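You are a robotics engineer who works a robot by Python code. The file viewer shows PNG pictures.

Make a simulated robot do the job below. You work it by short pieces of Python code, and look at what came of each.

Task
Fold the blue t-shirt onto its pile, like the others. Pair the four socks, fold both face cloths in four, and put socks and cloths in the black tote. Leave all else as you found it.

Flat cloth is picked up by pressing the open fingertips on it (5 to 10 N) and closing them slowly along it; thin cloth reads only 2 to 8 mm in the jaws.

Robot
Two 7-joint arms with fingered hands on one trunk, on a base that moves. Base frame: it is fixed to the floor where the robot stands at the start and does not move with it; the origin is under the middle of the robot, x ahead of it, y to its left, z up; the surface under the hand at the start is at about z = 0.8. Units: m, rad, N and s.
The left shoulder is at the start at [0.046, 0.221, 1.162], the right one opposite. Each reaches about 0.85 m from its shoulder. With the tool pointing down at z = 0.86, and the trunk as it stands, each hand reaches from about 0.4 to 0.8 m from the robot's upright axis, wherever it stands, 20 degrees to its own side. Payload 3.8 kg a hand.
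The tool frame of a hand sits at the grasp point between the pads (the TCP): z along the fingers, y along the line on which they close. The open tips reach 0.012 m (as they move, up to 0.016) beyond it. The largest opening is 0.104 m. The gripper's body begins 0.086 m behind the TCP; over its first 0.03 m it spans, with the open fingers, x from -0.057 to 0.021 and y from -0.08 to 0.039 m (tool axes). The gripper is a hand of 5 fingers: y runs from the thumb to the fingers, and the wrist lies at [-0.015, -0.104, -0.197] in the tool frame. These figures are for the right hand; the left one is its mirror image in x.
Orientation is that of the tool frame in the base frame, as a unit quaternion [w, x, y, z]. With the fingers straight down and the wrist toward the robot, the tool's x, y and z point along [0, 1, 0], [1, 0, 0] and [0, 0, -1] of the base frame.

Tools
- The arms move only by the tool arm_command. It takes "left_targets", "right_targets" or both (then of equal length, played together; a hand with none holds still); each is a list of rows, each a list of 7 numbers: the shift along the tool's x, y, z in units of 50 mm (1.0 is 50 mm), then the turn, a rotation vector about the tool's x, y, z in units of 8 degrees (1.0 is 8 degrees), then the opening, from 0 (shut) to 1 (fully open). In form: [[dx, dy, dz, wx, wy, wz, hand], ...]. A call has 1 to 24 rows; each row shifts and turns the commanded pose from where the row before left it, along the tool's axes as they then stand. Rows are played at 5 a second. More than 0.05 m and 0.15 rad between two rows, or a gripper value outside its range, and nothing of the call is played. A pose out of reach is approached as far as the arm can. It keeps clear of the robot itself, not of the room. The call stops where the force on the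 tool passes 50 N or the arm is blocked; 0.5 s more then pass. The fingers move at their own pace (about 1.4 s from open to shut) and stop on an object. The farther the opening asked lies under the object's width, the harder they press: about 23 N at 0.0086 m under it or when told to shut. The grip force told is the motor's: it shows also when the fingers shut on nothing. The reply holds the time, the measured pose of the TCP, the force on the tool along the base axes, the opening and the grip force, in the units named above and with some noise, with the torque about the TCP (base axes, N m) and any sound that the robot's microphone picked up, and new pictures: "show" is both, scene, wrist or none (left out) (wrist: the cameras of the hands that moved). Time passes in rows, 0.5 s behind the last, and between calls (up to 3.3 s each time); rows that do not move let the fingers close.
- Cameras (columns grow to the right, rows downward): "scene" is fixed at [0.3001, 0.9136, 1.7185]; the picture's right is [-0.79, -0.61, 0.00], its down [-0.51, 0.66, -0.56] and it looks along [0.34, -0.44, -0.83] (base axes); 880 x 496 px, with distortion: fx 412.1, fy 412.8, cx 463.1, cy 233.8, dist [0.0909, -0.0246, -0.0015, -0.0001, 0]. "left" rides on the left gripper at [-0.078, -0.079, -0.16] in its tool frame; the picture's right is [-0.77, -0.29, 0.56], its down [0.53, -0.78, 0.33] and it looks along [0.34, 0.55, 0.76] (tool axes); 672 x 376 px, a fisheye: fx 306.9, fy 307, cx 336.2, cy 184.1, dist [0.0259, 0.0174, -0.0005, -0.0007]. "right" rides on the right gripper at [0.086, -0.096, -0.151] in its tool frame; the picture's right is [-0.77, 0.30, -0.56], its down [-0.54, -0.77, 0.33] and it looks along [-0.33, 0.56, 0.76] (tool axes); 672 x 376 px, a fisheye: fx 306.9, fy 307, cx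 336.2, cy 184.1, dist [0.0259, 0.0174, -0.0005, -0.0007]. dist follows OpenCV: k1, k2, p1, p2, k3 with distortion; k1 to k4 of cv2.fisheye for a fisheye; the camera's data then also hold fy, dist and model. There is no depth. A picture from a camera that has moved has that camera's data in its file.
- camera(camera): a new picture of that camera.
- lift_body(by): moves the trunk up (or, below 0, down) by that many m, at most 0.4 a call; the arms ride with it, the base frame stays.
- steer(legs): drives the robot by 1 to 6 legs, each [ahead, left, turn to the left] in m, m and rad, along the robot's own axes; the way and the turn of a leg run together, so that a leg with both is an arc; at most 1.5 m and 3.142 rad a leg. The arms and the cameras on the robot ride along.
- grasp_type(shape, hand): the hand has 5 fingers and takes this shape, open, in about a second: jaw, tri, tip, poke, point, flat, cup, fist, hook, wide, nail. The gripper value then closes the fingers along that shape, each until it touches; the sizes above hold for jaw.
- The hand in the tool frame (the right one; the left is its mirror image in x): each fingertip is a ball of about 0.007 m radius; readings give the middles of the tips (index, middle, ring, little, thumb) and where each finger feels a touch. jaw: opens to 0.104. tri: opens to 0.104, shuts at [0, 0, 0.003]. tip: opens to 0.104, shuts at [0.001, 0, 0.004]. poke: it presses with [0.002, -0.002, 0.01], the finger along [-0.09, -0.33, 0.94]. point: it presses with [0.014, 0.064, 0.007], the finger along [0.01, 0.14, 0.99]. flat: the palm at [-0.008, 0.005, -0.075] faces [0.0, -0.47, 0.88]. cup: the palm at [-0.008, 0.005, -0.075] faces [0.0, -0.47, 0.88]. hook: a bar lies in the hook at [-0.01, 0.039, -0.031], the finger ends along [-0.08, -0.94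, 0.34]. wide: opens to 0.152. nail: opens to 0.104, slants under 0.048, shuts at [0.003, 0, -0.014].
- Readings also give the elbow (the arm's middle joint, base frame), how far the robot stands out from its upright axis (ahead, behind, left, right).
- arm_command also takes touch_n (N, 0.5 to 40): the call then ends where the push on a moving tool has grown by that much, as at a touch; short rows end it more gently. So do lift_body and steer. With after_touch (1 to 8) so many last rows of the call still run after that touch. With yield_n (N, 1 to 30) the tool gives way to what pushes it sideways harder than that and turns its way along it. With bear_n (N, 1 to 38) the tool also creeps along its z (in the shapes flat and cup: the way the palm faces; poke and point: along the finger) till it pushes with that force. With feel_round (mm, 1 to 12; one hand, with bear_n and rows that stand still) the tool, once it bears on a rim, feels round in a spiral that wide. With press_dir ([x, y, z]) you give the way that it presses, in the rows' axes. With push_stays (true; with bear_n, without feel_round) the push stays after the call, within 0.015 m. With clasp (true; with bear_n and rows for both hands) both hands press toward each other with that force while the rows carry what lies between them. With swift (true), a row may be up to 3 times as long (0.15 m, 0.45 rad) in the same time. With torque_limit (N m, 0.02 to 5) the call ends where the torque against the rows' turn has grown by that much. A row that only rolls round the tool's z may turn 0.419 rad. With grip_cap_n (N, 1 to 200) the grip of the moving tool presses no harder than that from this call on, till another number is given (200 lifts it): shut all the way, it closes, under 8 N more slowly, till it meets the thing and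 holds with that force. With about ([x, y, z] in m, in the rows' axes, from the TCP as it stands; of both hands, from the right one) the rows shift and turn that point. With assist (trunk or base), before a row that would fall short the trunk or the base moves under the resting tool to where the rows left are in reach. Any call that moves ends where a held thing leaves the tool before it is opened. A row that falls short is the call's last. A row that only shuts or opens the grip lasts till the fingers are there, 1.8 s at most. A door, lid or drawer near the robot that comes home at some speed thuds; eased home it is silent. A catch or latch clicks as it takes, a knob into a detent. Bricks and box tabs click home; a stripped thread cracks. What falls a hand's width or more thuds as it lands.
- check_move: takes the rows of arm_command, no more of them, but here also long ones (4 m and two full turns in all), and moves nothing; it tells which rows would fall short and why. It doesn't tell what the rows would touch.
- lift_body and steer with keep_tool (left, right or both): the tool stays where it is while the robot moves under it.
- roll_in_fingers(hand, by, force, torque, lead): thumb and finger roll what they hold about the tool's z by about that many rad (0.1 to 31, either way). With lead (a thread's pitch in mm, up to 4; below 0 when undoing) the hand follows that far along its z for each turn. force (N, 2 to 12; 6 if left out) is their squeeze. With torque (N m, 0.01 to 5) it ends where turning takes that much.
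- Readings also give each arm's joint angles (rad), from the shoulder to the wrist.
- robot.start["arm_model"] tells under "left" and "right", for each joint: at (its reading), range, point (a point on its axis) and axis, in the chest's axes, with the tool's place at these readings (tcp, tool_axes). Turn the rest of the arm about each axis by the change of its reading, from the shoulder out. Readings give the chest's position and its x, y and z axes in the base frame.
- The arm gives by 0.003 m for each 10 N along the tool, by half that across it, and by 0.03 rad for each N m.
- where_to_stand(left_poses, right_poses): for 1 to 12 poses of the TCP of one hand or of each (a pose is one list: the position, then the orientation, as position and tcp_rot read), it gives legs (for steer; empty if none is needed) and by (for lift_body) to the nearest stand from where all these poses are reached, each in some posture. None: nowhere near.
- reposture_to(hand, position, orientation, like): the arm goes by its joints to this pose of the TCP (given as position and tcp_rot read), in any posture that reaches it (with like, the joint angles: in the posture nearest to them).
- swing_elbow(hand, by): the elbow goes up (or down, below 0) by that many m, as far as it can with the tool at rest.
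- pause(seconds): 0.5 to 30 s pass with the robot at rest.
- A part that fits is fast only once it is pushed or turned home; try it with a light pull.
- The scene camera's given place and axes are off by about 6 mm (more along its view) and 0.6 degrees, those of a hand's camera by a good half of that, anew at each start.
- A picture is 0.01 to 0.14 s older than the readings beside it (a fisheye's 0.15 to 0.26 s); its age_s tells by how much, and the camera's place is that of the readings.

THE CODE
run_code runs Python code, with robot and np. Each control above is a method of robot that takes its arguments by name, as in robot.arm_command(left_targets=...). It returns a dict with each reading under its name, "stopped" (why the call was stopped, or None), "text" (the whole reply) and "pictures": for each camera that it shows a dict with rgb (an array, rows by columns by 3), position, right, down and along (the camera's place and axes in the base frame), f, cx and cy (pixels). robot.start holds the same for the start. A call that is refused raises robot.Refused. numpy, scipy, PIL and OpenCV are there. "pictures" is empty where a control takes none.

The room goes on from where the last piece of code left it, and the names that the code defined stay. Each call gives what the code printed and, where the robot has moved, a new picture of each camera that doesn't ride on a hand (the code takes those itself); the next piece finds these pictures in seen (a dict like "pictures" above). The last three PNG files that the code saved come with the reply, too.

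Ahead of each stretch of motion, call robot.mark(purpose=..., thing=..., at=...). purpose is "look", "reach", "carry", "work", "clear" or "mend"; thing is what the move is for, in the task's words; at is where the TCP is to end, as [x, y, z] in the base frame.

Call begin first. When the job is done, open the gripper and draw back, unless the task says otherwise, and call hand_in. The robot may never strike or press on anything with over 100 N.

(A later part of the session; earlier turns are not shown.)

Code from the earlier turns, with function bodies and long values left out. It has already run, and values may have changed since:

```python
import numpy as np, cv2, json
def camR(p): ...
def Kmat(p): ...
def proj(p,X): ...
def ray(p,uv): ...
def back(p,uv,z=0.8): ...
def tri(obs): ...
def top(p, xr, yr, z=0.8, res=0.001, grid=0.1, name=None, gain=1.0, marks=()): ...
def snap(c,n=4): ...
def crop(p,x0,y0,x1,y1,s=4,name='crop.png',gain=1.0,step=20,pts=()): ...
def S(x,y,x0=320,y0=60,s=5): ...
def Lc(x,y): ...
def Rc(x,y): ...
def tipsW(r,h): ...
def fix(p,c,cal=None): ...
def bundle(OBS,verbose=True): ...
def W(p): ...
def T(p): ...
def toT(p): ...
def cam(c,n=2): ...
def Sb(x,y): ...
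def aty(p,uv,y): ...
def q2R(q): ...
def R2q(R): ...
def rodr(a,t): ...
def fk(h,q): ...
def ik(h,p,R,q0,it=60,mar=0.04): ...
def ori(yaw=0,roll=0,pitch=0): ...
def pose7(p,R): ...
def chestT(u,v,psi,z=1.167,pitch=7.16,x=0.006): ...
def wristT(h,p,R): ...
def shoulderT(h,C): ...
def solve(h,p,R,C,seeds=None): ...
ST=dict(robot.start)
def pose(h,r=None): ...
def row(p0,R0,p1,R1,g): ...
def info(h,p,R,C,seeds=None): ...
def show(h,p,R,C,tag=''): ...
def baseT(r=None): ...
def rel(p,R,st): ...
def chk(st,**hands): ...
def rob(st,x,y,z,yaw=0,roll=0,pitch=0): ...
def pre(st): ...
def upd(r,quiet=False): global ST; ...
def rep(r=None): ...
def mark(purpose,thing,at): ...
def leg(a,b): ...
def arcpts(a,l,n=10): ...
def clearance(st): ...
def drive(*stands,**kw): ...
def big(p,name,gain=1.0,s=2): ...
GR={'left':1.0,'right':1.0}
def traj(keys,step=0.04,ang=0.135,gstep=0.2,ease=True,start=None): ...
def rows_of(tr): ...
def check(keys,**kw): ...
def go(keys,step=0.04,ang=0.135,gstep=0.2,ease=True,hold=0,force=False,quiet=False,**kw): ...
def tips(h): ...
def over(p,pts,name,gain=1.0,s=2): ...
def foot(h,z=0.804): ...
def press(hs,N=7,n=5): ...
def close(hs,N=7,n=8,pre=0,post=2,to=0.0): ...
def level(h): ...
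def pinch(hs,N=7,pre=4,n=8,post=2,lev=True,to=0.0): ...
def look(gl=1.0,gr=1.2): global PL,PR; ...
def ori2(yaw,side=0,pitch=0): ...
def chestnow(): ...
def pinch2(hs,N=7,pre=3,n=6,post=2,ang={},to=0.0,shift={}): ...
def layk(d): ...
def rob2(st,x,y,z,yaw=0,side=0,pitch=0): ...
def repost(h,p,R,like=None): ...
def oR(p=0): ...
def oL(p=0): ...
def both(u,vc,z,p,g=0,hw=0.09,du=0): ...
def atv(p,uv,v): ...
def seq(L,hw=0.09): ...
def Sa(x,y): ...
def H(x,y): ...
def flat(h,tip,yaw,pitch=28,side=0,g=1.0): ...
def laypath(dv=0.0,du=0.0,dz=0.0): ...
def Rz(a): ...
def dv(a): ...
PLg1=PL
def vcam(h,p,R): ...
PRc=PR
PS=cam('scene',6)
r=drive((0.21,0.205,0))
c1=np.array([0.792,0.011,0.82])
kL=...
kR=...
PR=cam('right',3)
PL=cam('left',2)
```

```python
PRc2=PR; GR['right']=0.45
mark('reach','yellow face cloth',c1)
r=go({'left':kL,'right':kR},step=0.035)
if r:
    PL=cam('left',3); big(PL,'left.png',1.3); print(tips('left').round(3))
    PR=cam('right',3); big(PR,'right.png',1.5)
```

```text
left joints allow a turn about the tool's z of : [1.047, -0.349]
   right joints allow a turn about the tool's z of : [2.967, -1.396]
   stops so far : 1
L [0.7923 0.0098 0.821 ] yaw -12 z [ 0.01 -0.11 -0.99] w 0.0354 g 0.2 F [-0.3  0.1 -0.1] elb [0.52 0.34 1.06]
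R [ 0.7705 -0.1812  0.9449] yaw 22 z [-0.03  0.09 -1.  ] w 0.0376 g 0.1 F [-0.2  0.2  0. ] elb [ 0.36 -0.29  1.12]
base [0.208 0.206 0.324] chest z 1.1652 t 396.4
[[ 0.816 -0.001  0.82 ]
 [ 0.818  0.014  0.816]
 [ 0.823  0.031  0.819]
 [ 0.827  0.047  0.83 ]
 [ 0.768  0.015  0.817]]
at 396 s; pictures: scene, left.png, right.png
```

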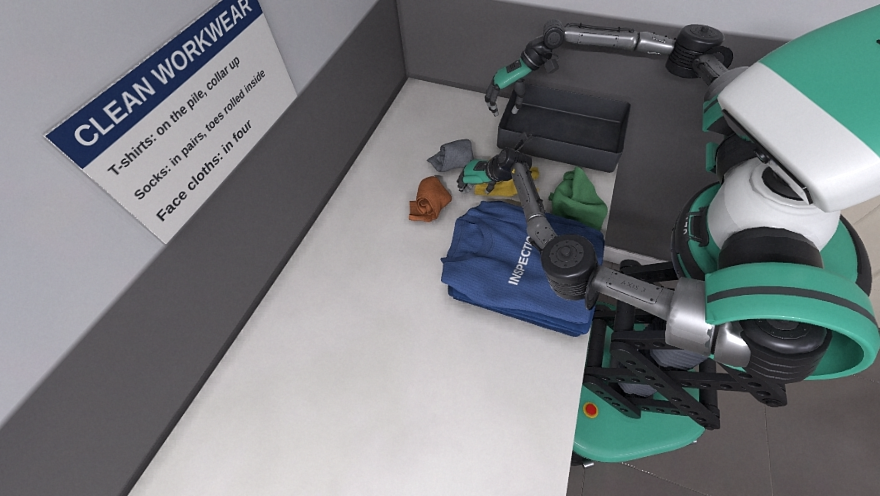

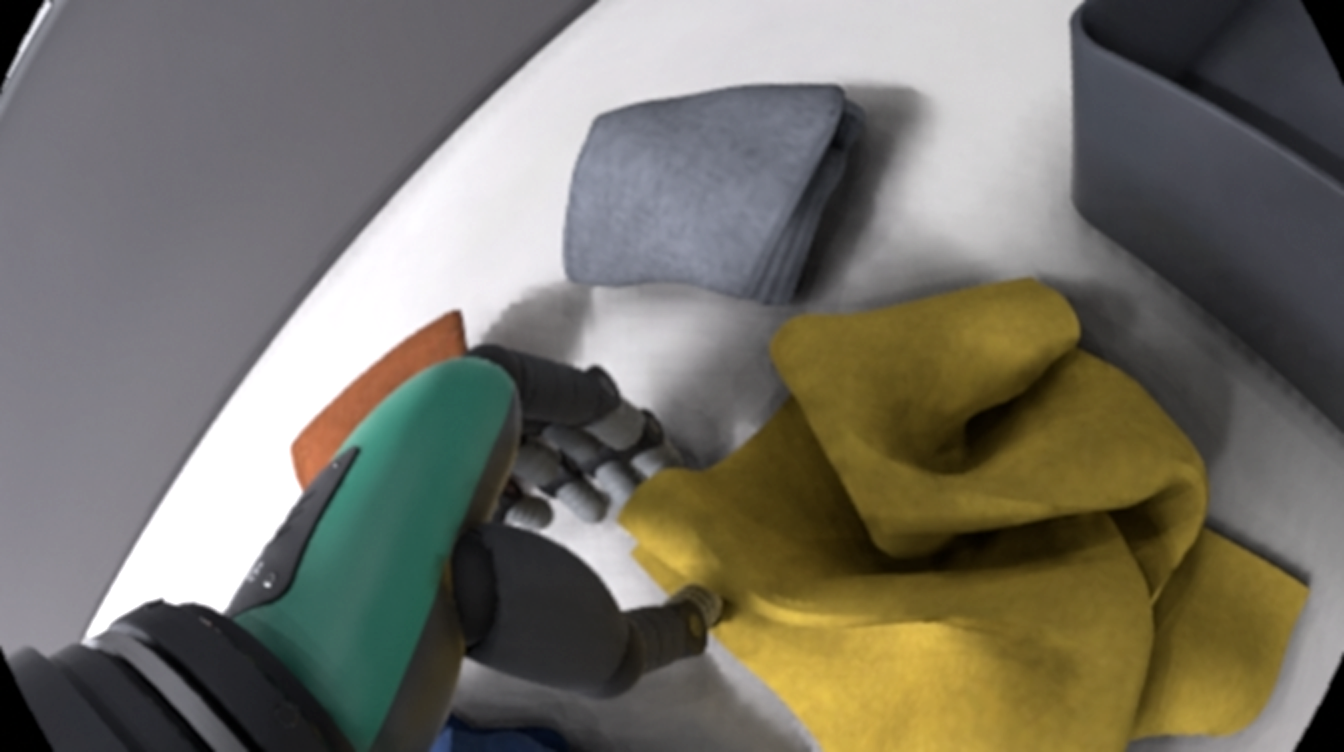

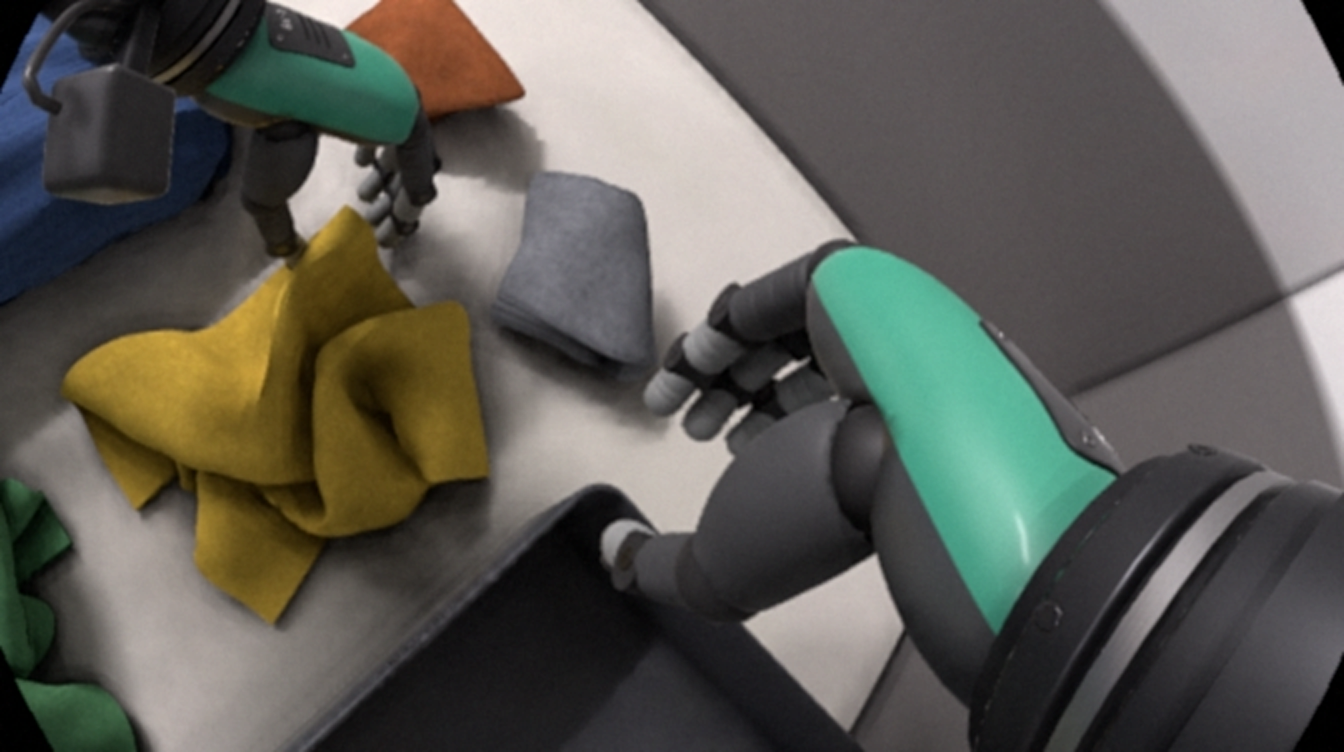

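```python
print('C4',tri([(PR,(244,239)),(PL,(517,139)),(PRc,(326,225))]))
print('ridge end',tri([(PR,(232,152)),(PL,(387,168)),(PRc,(349,161))]))
print('notch',tri([(PR,(214,242)),(PL,(540,172)),(PRc,(307,217))]))
print('C3',tri([(PR,(138,312)),(PL,(654,294)),(PRc,(222,231))]))
r=go({'left':[(c1+[0,-0.007,0.0],ori2(-12,-6,2),0.33)]},quiet=True)
r=pinch2(['left'],N=6,pre=4,n=5,post=3)
PL=cam('left',3); big(PL,'left.png',1.3)
```

```text
C4 (array([ 0.77918282, -0.14520237,  0.79516251]), [4.168996466384063, 8.076249520538108, 1.3212399096066665])
ridge end (array([ 0.82513574, -0.06314062,  0.80821019]), [2.3040906301408426, 9.17117057919717, 4.220585653551624])
notch (array([ 0.7471625 , -0.13058315,  0.81089592]), [4.226744366346288, 7.726242258359242, 1.8876066280402397])
C3 (array([ 0.64678935, -0.13398274,  0.79299603]), [2.9716716156763314, 4.487049632316283, 0.23193752086629194])
   left_mean force : [-0.3, 0.63, 4.7]
   left_touch : [None, [0.0156, 0.0053, 0.0096], None, None, None]
   right_mean force : [-0.2, -0.05, -0.08]
   left joints allow a turn about the tool's z of : [0.873, -0.349]
   stops so far : 1
L [0.7919 0.0031 0.8159] yaw -12 z [ 0.02 -0.11 -0.99] w 0.0078 g 22.8 F [-0.3  0.9  7. ] elb [0.52 0.33 1.06]
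R [ 0.7697 -0.1809  0.9454] yaw 22 z [-0.03  0.09 -1.  ] w 0.0376 g 0.2 F [-0.2  0.2 -0.4] elb [ 0.36 -0.29  1.12]
base [0.208 0.206 0.324] chest z 1.1654 t 400.9
at 401 s; pictures: scene, left.png
```

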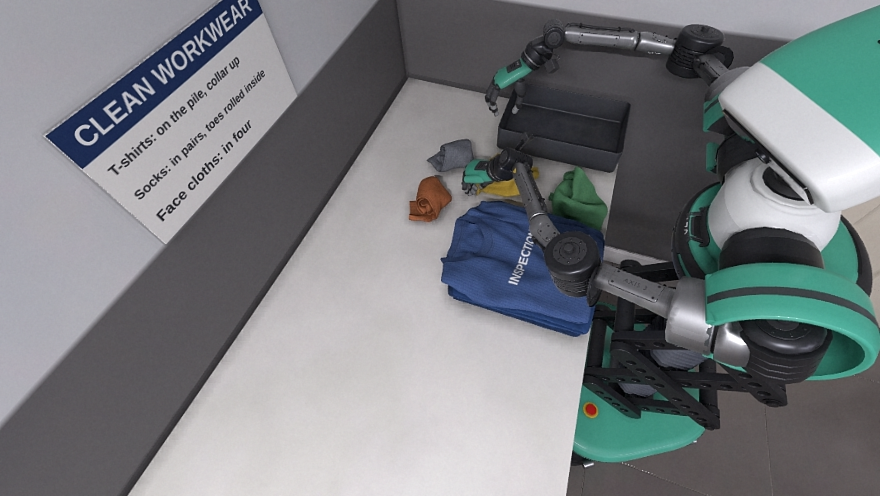

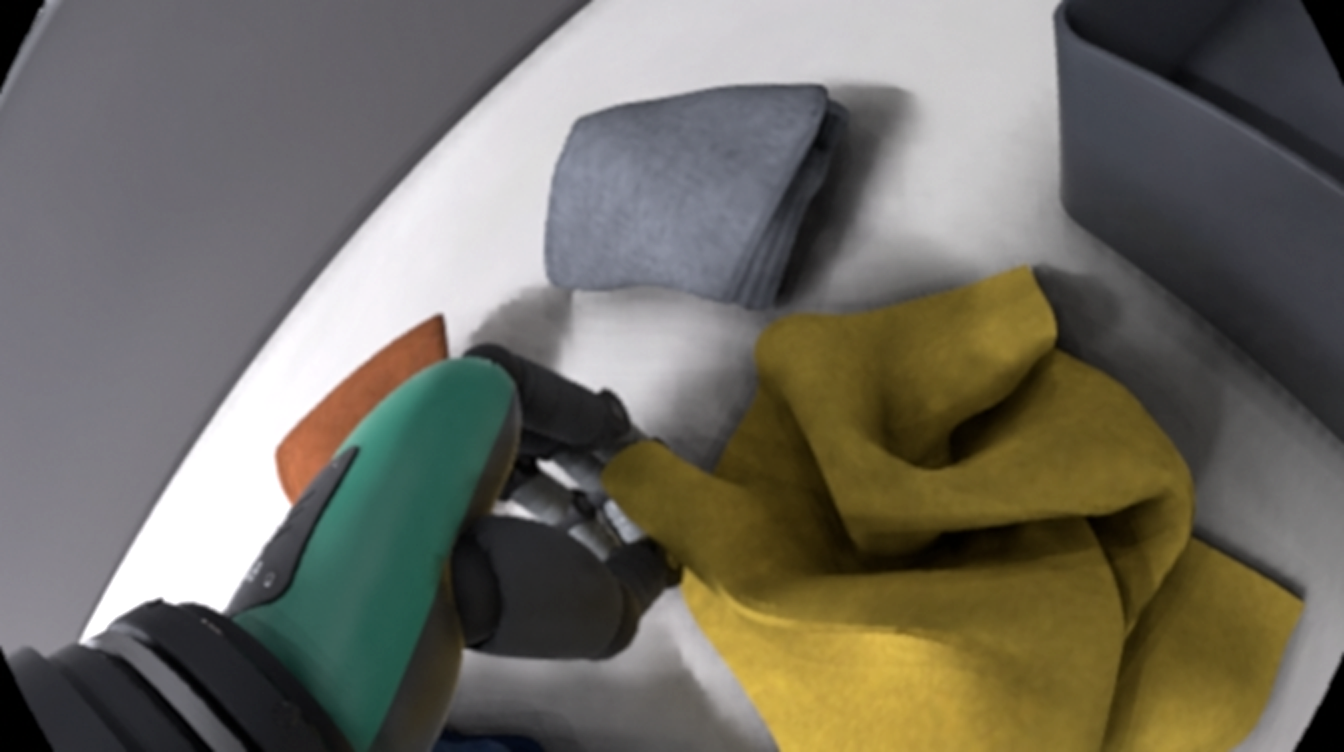

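```python
kL=[((0.792,0.01,0.85),ori2(-12,-6,3),0),((0.79,0.06,0.895),ori2(-8,-8,5),0)]
kR=[((0.775,-0.15,0.925),ori2(25,5,1),0.33),((0.775,-0.125,0.895),ori2(28,6,2),0.33)]
mark('reach','yellow face cloth',(0.772,-0.12,0.82))
r=go({'left':kL,'right':kR},step=0.025)
if r:
    PR=cam('right',3); big(PR,'right.png',1.5)
    PL=cam('left',3); big(PL,'left.png',1.3)
    top(PR,(0.68,0.86),(-0.2,0.0),0.803,0.0003,0.02,'top.png',1.6)
```

```text
left joints allow a turn about the tool's z of : [1.571, -1.047]
   right joints allow a turn about the tool's z of : [3.142, -1.396]
   stops so far : 1
L [0.7904 0.0605 0.8911] yaw -8 z [ 0.06 -0.16 -0.99] w 0.0034 g 10.7 F [-0.2  0.2 -0.8] elb [0.54 0.42 1.08]
R [ 0.7757 -0.125   0.8941] yaw 28 z [-0.02  0.1  -0.99] w 0.0354 g 0.1 F [-0.3  0.  -0.1] elb [ 0.37 -0.28  1.11]
base [0.208 0.206 0.324] chest z 1.1658 t 402.8
at 403 s; pictures: scene, right.png, left.png, top.png
```

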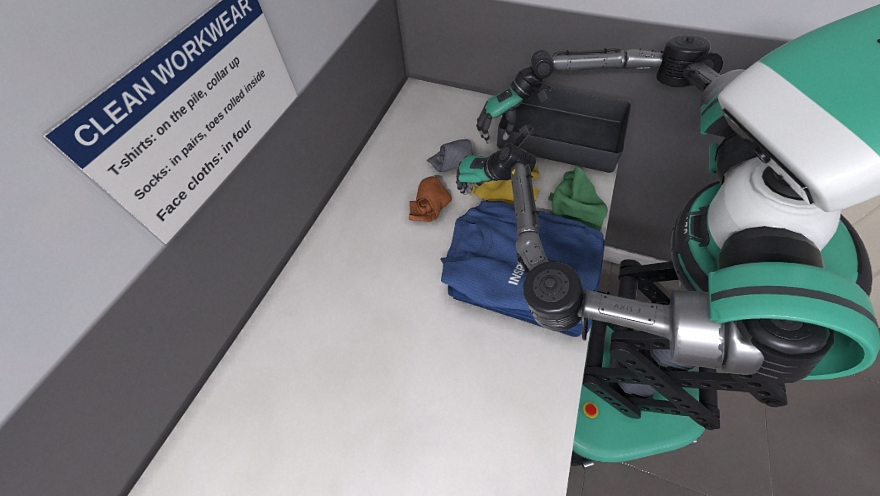

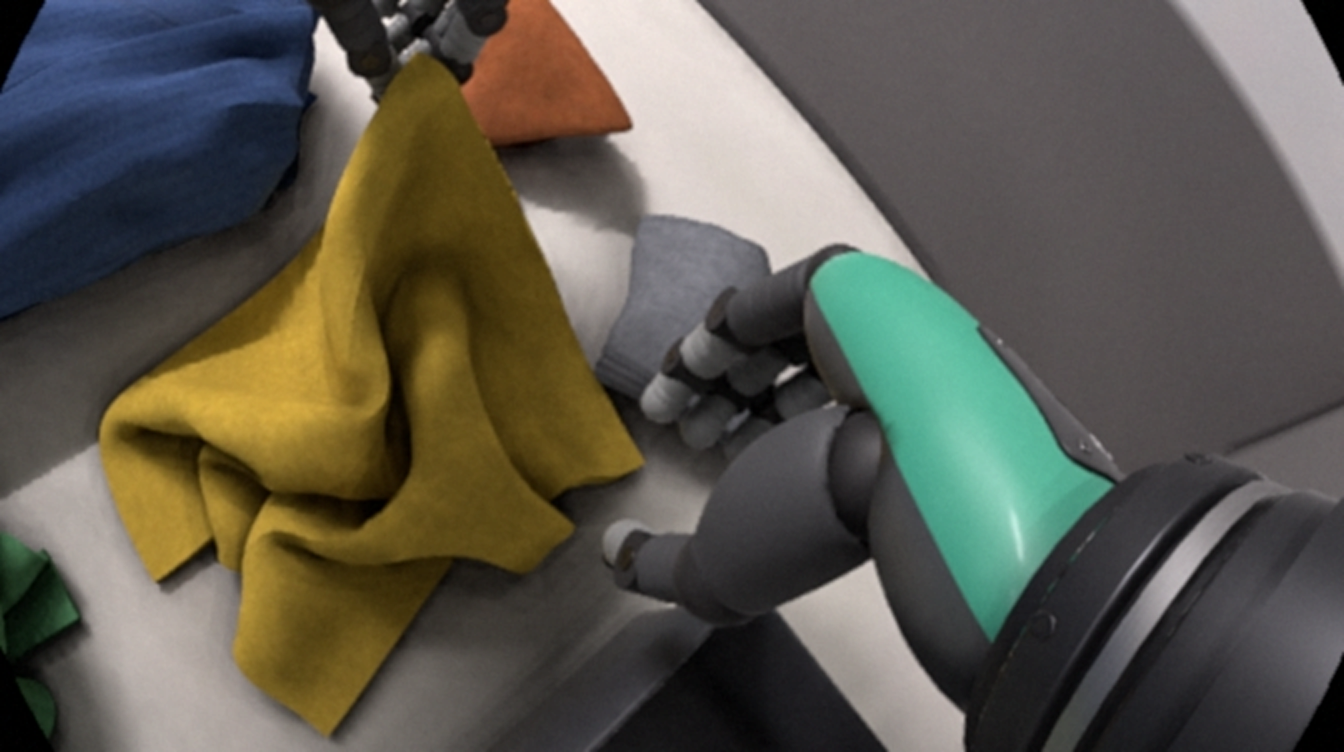

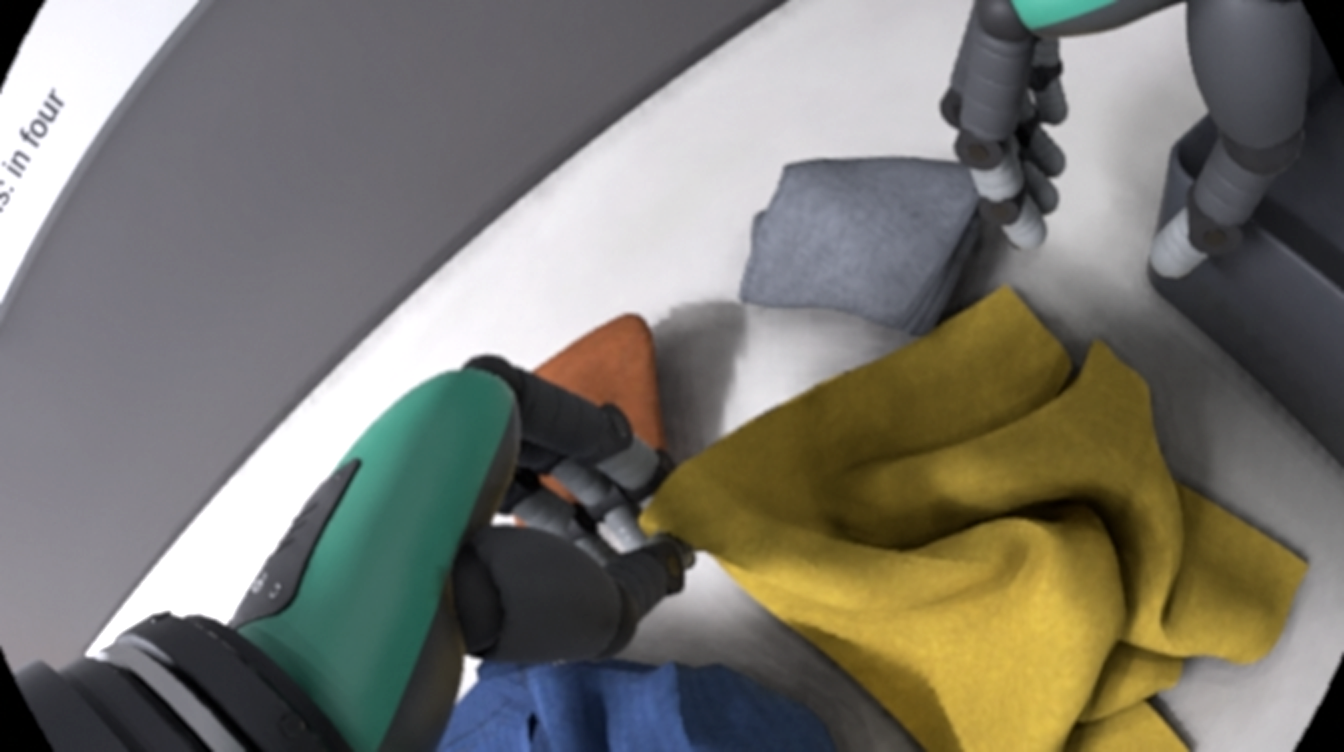

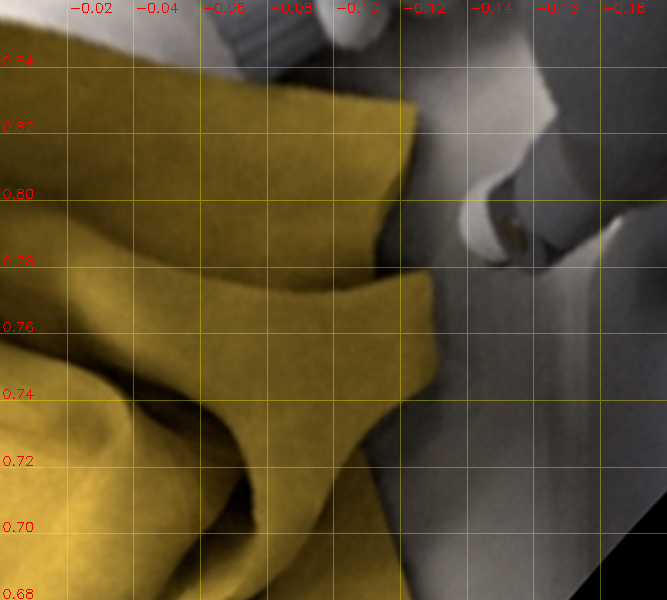

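```python
c4=np.array([0.803,-0.102,0.82])
kR=[(c4+[-0.004,-0.003,0.035],ori2(14,5,2),0.27),(c4+[0,0,0.002],ori2(10,5,2),0.26)]
mark('reach','yellow face cloth',c4)
r=go({'right':kR},step=0.022,quiet=True)
if r:
    PR=cam('right',2); big(PR,'right0.png',1.5); print(tips('right').round(3))
    r=pinch2(['right'],N=6,pre=5,n=5,post=3)
    PR=cam('right',2); big(PR,'right.png',1.5)
```

```text
[[ 0.823 -0.091  0.819]
 [ 0.826 -0.108  0.818]
 [ 0.829 -0.126  0.82 ]
 [ 0.833 -0.141  0.83 ]
 [ 0.781 -0.105  0.818]]
   left_mean force : [-0.34, 0.04, -0.6]
   right_mean force : [0.26, 0.05, 4.39]
   right joints allow a turn about the tool's z of : [2.443, -1.396]
   stops so far : 1
L [0.7899 0.0606 0.8914] yaw -8 z [ 0.06 -0.16 -0.99] w 0.0026 g 10.5 F [-0.1  0.1 -0.5] elb [0.54 0.42 1.08]
R [ 0.8035 -0.1004  0.8137] yaw 10 z [ 0.02  0.1  -1.  ] w 0.0043 g 22.7 F [-0.4 -0.4  5.3] elb [ 0.4  -0.26  1.08]
base [0.208 0.206 0.324] chest z 1.1657 t 408.2
at 408 s; pictures: scene, right0.png, right.png
```

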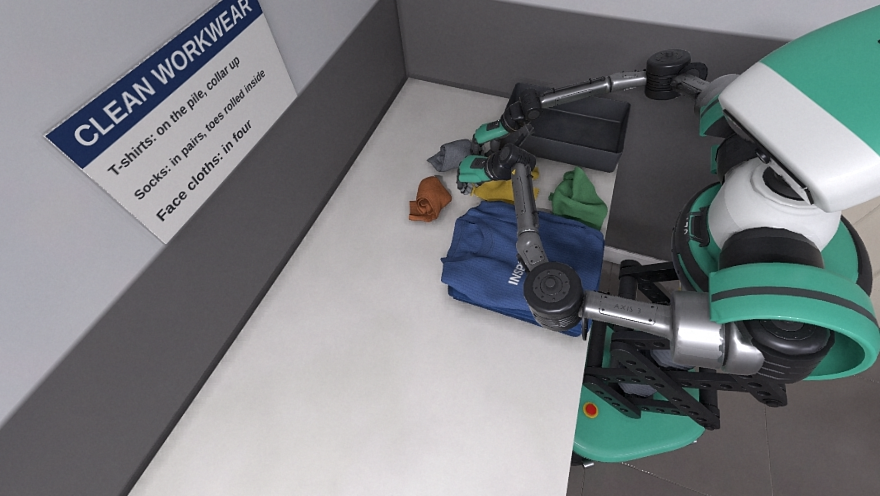

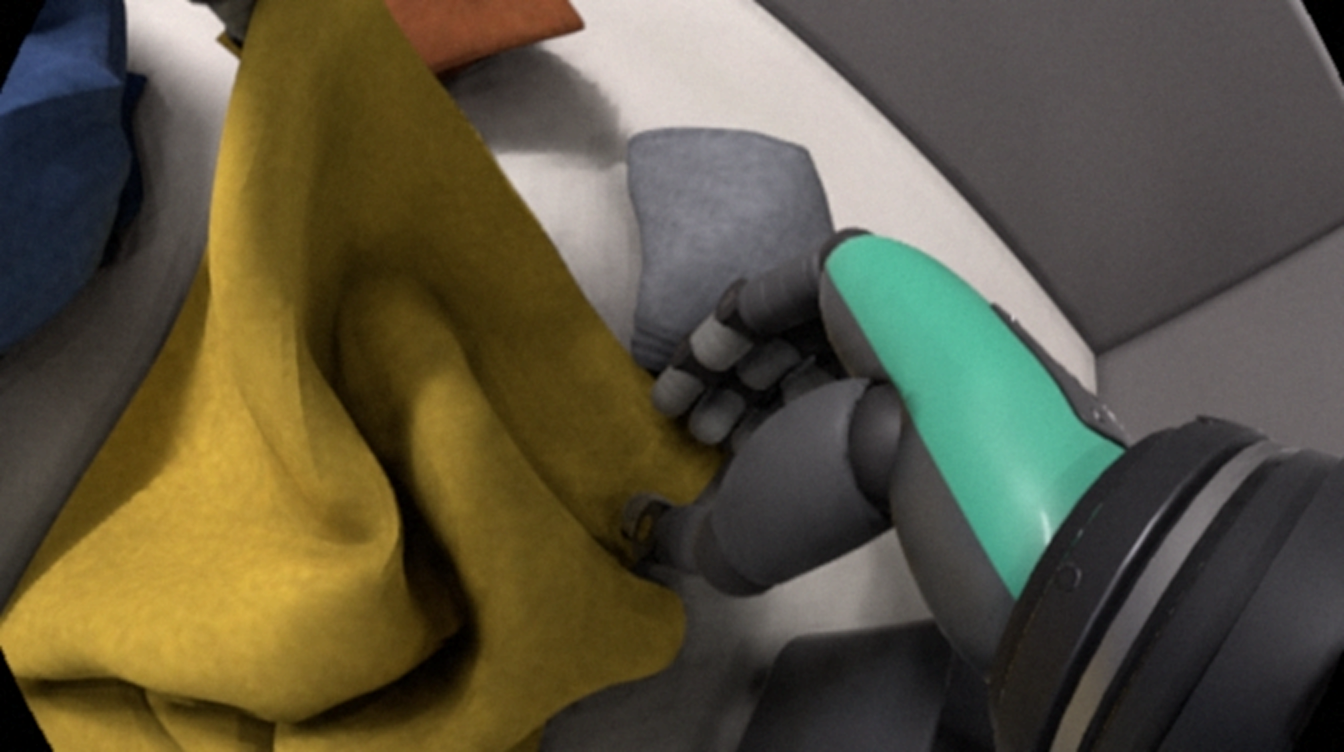

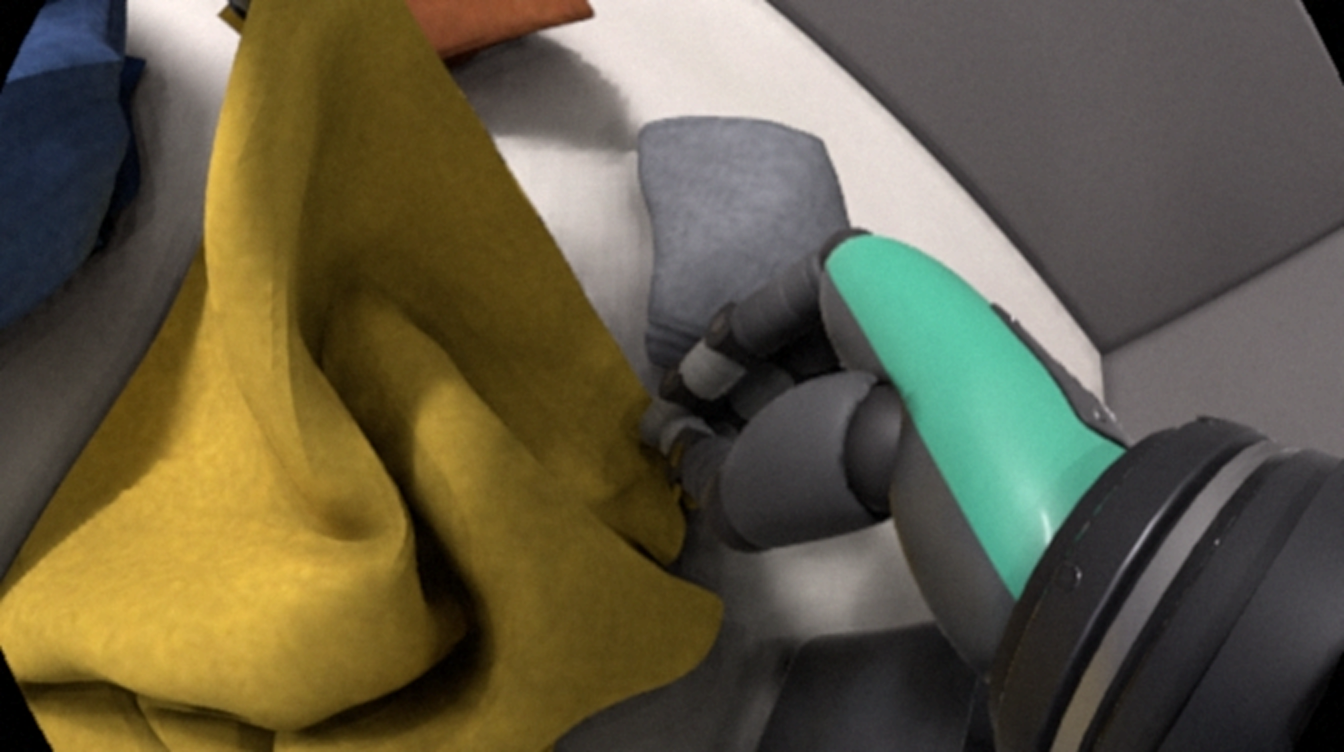

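```python
kL=[((0.79,0.068,0.91),ori2(-7,-8,6),0),((0.78,0.082,1.0),ori2(-4,-9,12),0),((0.78,0.09,1.15),ori2(-3,-10,20),0)]
kR=[((0.80,-0.104,0.875),ori2(8,7,4),0),((0.78,-0.102,1.0),ori2(4,9,12),0),((0.78,-0.10,1.15),ori2(3,10,20),0)]
mark('carry','yellow face cloth',(0.78,-0.005,1.15))
r=go({'left':kL,'right':kR},step=0.032)
if r:
    PR=cam('right',2); big(PR,'right.png',1.5)
    PL=cam('left',2); big(PL,'left.png',1.3)
    PS=cam('scene',3); crop(PS,420,20,600,220,5,'sc.png',1.2)
```

```text
STOPPED: stopped in row 3 (right hand): the held thing left the tool; the commanded pose is now the measured one
   left joints allow a turn about the tool's z of : [1.745, -1.047]
   right joints allow a turn about the tool's z of : [2.618, -1.396]
   stops so far : 1
   stopped in row 3 (right hand) : the held thing left the tool; the commanded pose is now the measured one
L [0.7913 0.0629 0.8962] yaw -8 z [ 0.07 -0.15 -0.99] w 0.0026 g 10.5 F [-0.3 -0.1 -1. ] elb [0.54 0.42 1.08]
R [ 0.8037 -0.1031  0.8347] yaw 9 z [ 0.03  0.11 -0.99] w 0.0000 g 20.7 F [0.2 0.3 0.1] elb [ 0.39 -0.27  1.08]
base [0.208 0.206 0.324] chest z 1.1655 t 409.3
at 410 s; pictures: scene, right.png, left.png, sc.png
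```

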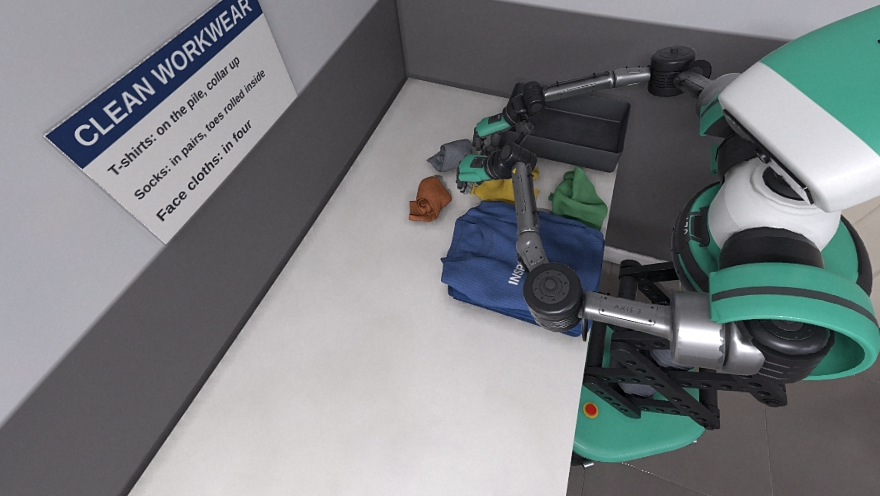

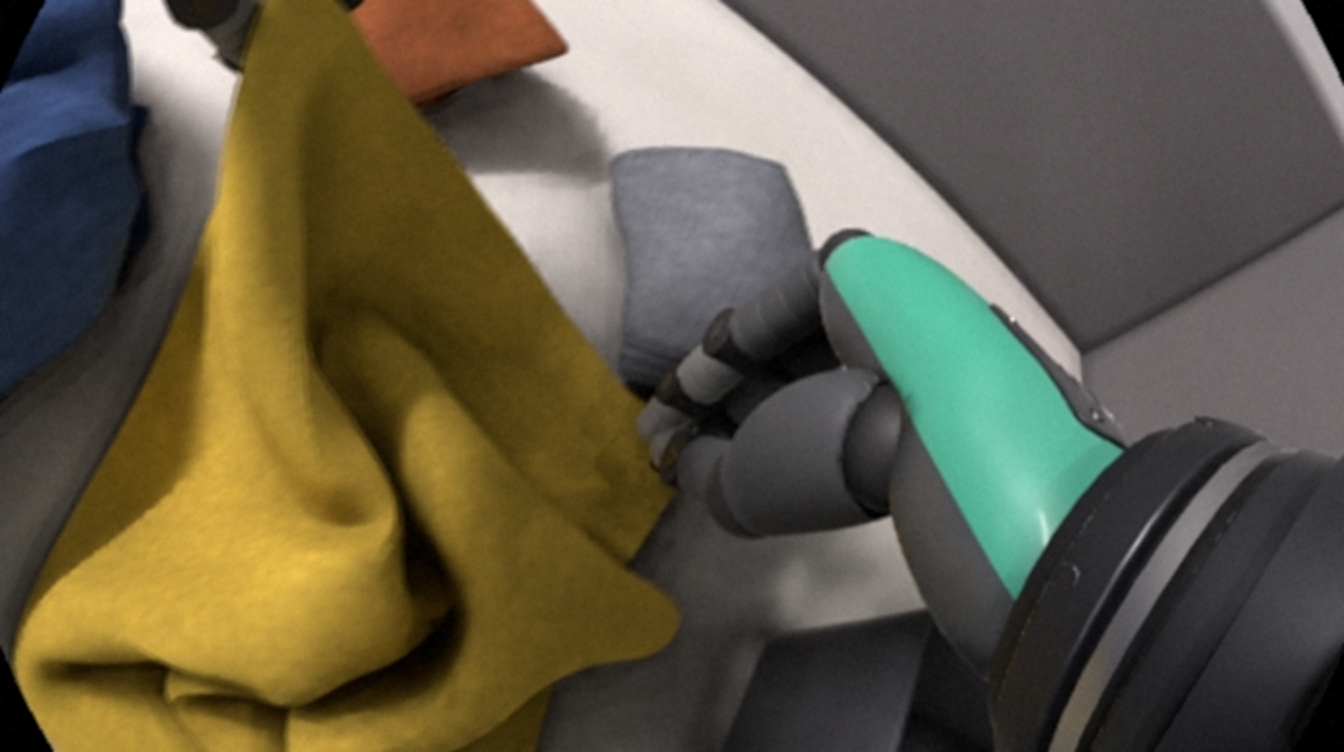

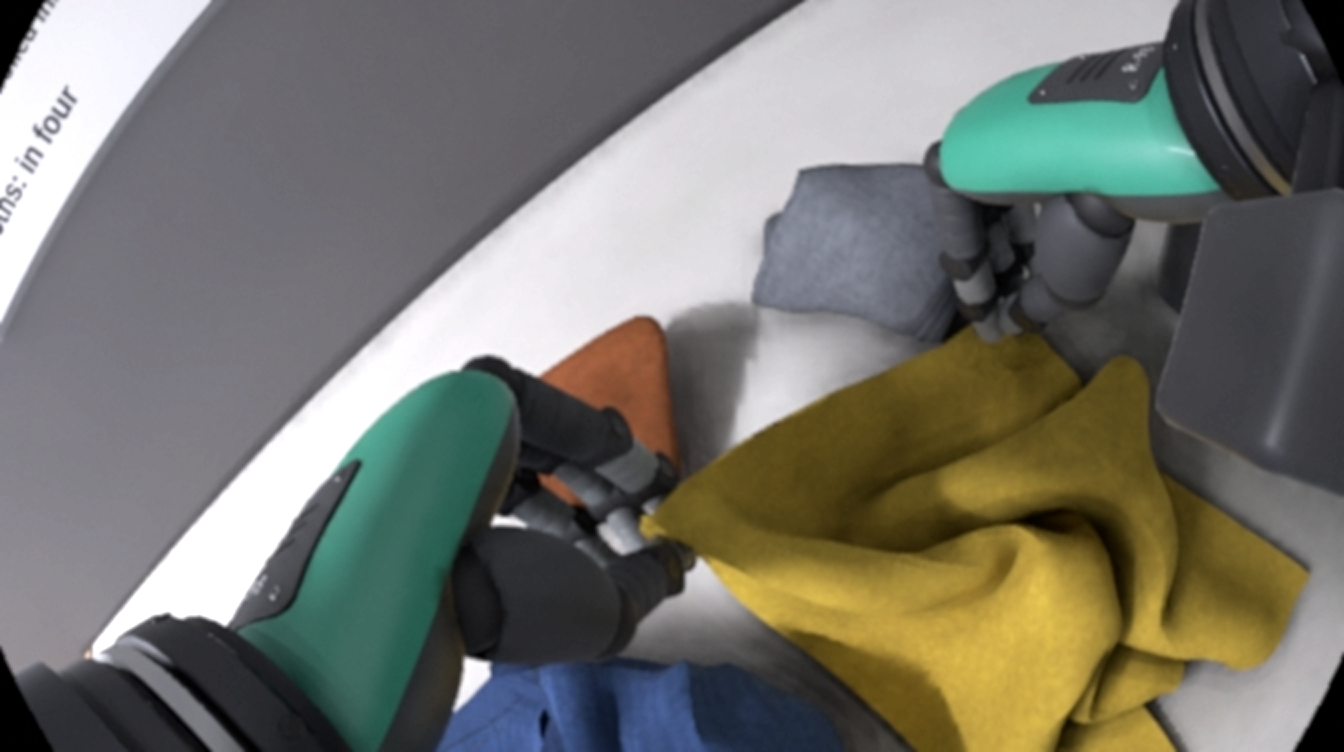

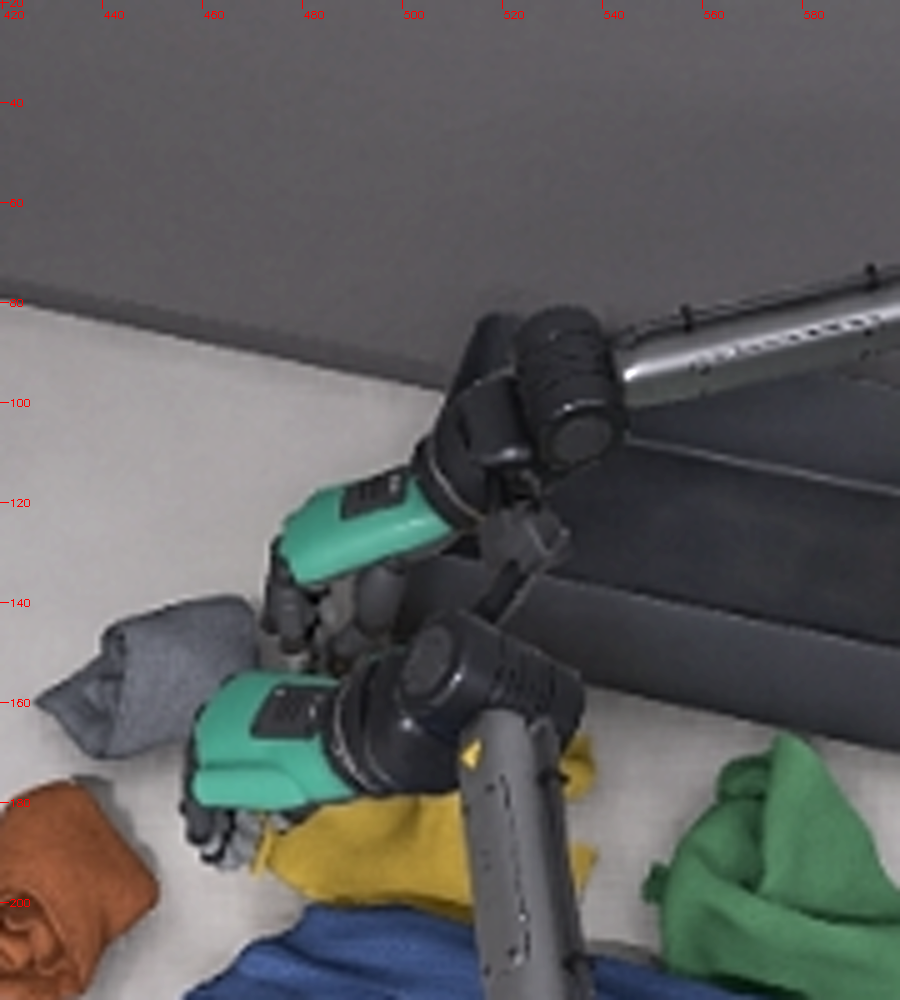

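```python
top(PL,(0.70,0.88),(-0.18,0.02),0.803,0.0003,0.02,'topL.png',1.6)
top(PR,(0.70,0.88),(-0.18,0.02),0.803,0.0003,0.02,'top.png',1.6)
```

```text
at 410 s; pictures: topL.png, top.png
```

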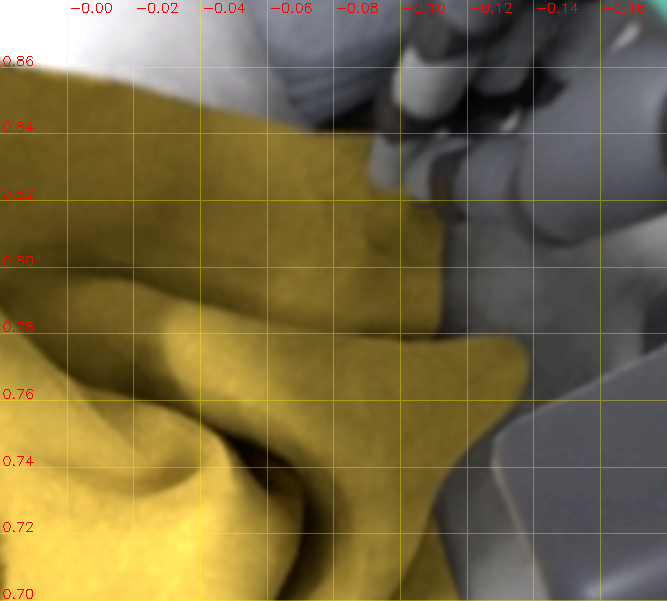

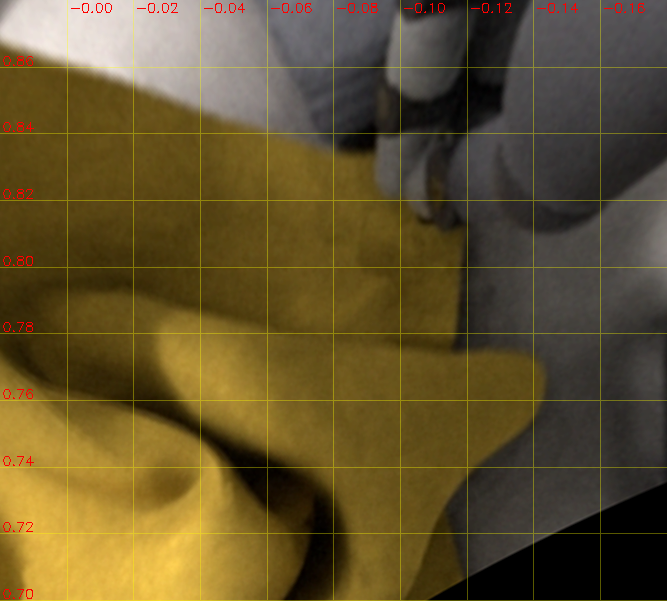

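```python
M0=np.array(ST['right_moment']); F0=np.array(ST['right_force'])
kR=[((0.805,-0.098,0.823),ori2(8,5,1),0.22),((0.793,-0.098,0.820),ori2(6,4,1),0.52)]
mark('mend','yellow face cloth',(0.793,-0.098,0.815))
r=go({'right':kR},step=0.012,gstep=0.1,quiet=True)
r=press(['right'],N=8,n=6)
M=T(np.array(ST['right_moment'])-M0); F=T(np.array(ST['right_force'])-F0)
print('F',F.round(2),'M',M.round(3),'cop',np.array([-M[1],M[0]])/F[2]); print(tips('right').round(3))
PR=cam('right',2); big(PR,'right.png',1.5)
```

```text
left_mean force : [-0.24, 0.09, -0.49]
   right_mean force : [-0.23, 0.07, 5.73]
   right joints allow a turn about the tool's z of : [2.443, -1.571]
   stops so far : 1
L [0.7898 0.0639 0.8977] yaw -8 z [ 0.07 -0.16 -0.99] w 0.0026 g 10.3 F [-0.2  0.2 -0.4] elb [0.54 0.42 1.08]
R [ 0.7921 -0.0983  0.8151] yaw 6 z [ 0.01  0.07 -1.  ] w 0.0534 g 0.0 F [0.  0.3 8.4] elb [ 0.39 -0.26  1.08]
base [0.208 0.206 0.324] chest z 1.1655 t 413.8
F [-0.22 -0.03  8.3 ] M [-0.049  0.282  0.   ] cop [-0.03402329 -0.00584555]
[[ 0.826 -0.088  0.812]
 [ 0.827 -0.106  0.811]
 [ 0.83  -0.122  0.815]
 [ 0.833 -0.137  0.824]
 [ 0.758 -0.103  0.812]]
at 414 s; pictures: scene, right.png
```

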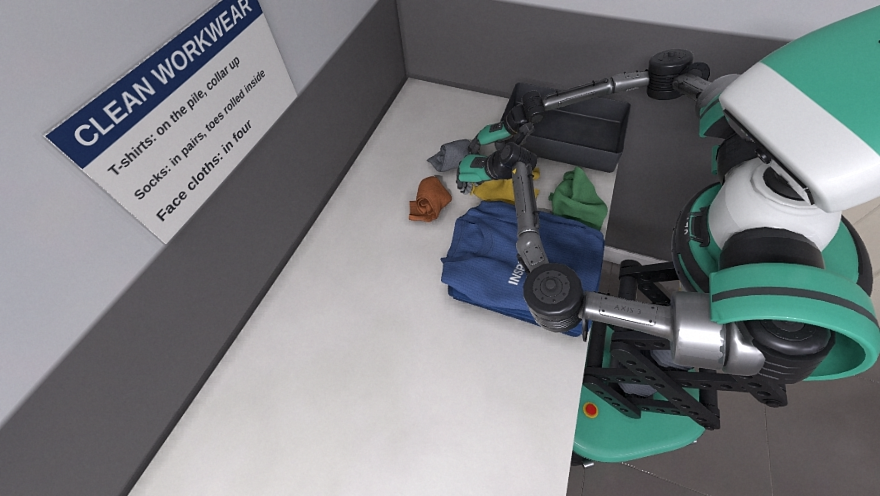

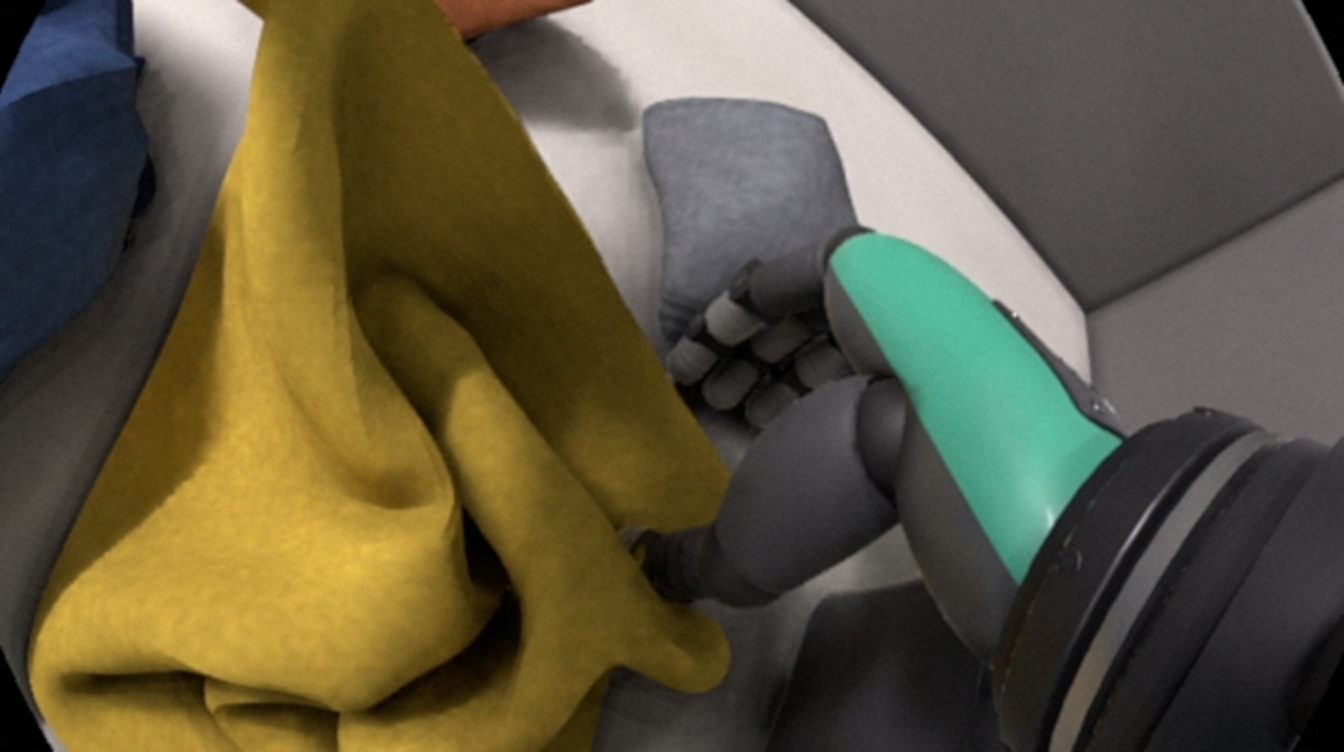

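```python
r=pinch2(['right'],N=8,pre=4,n=7,post=3,ang={'right':-3.2})
print(tips('right').round(3))
PR=cam('right',2); big(PR,'right.png',1.5)
PL=cam('left',2); crop(PL,400,80,620,260,5,'left.png',1.5)
```

```text
left_mean force : [-0.4, 0.07, -0.59]
   right_mean force : [0.24, -0.2, 7.61]
   right_touch : [[0.0026, 0.0126, 0.0104], [-0.0151, 0.0091, 0.0104], None, None, None]
   right joints allow a turn about the tool's z of : [2.443, -1.571]
   stops so far : 1
L [0.79   0.0638 0.8977] yaw -8 z [ 0.07 -0.16 -0.99] w 0.0026 g 10.1 F [-0.3  0.2 -0.6] elb [0.54 0.42 1.08]
R [ 0.7924 -0.0981  0.8131] yaw 6 z [-0.04  0.07 -1.  ] w 0.0094 g 22.9 F [-1.  -1.1  9.1] elb [ 0.4  -0.26  1.08]
base [0.208 0.206 0.324] chest z 1.1655 t 417.9
[[ 0.802 -0.09   0.809]
 [ 0.806 -0.106  0.809]
 [ 0.802 -0.125  0.81 ]
 [ 0.806 -0.141  0.821]
 [ 0.785 -0.097  0.813]]
at 418 s; pictures: scene, right.png, left.png
```

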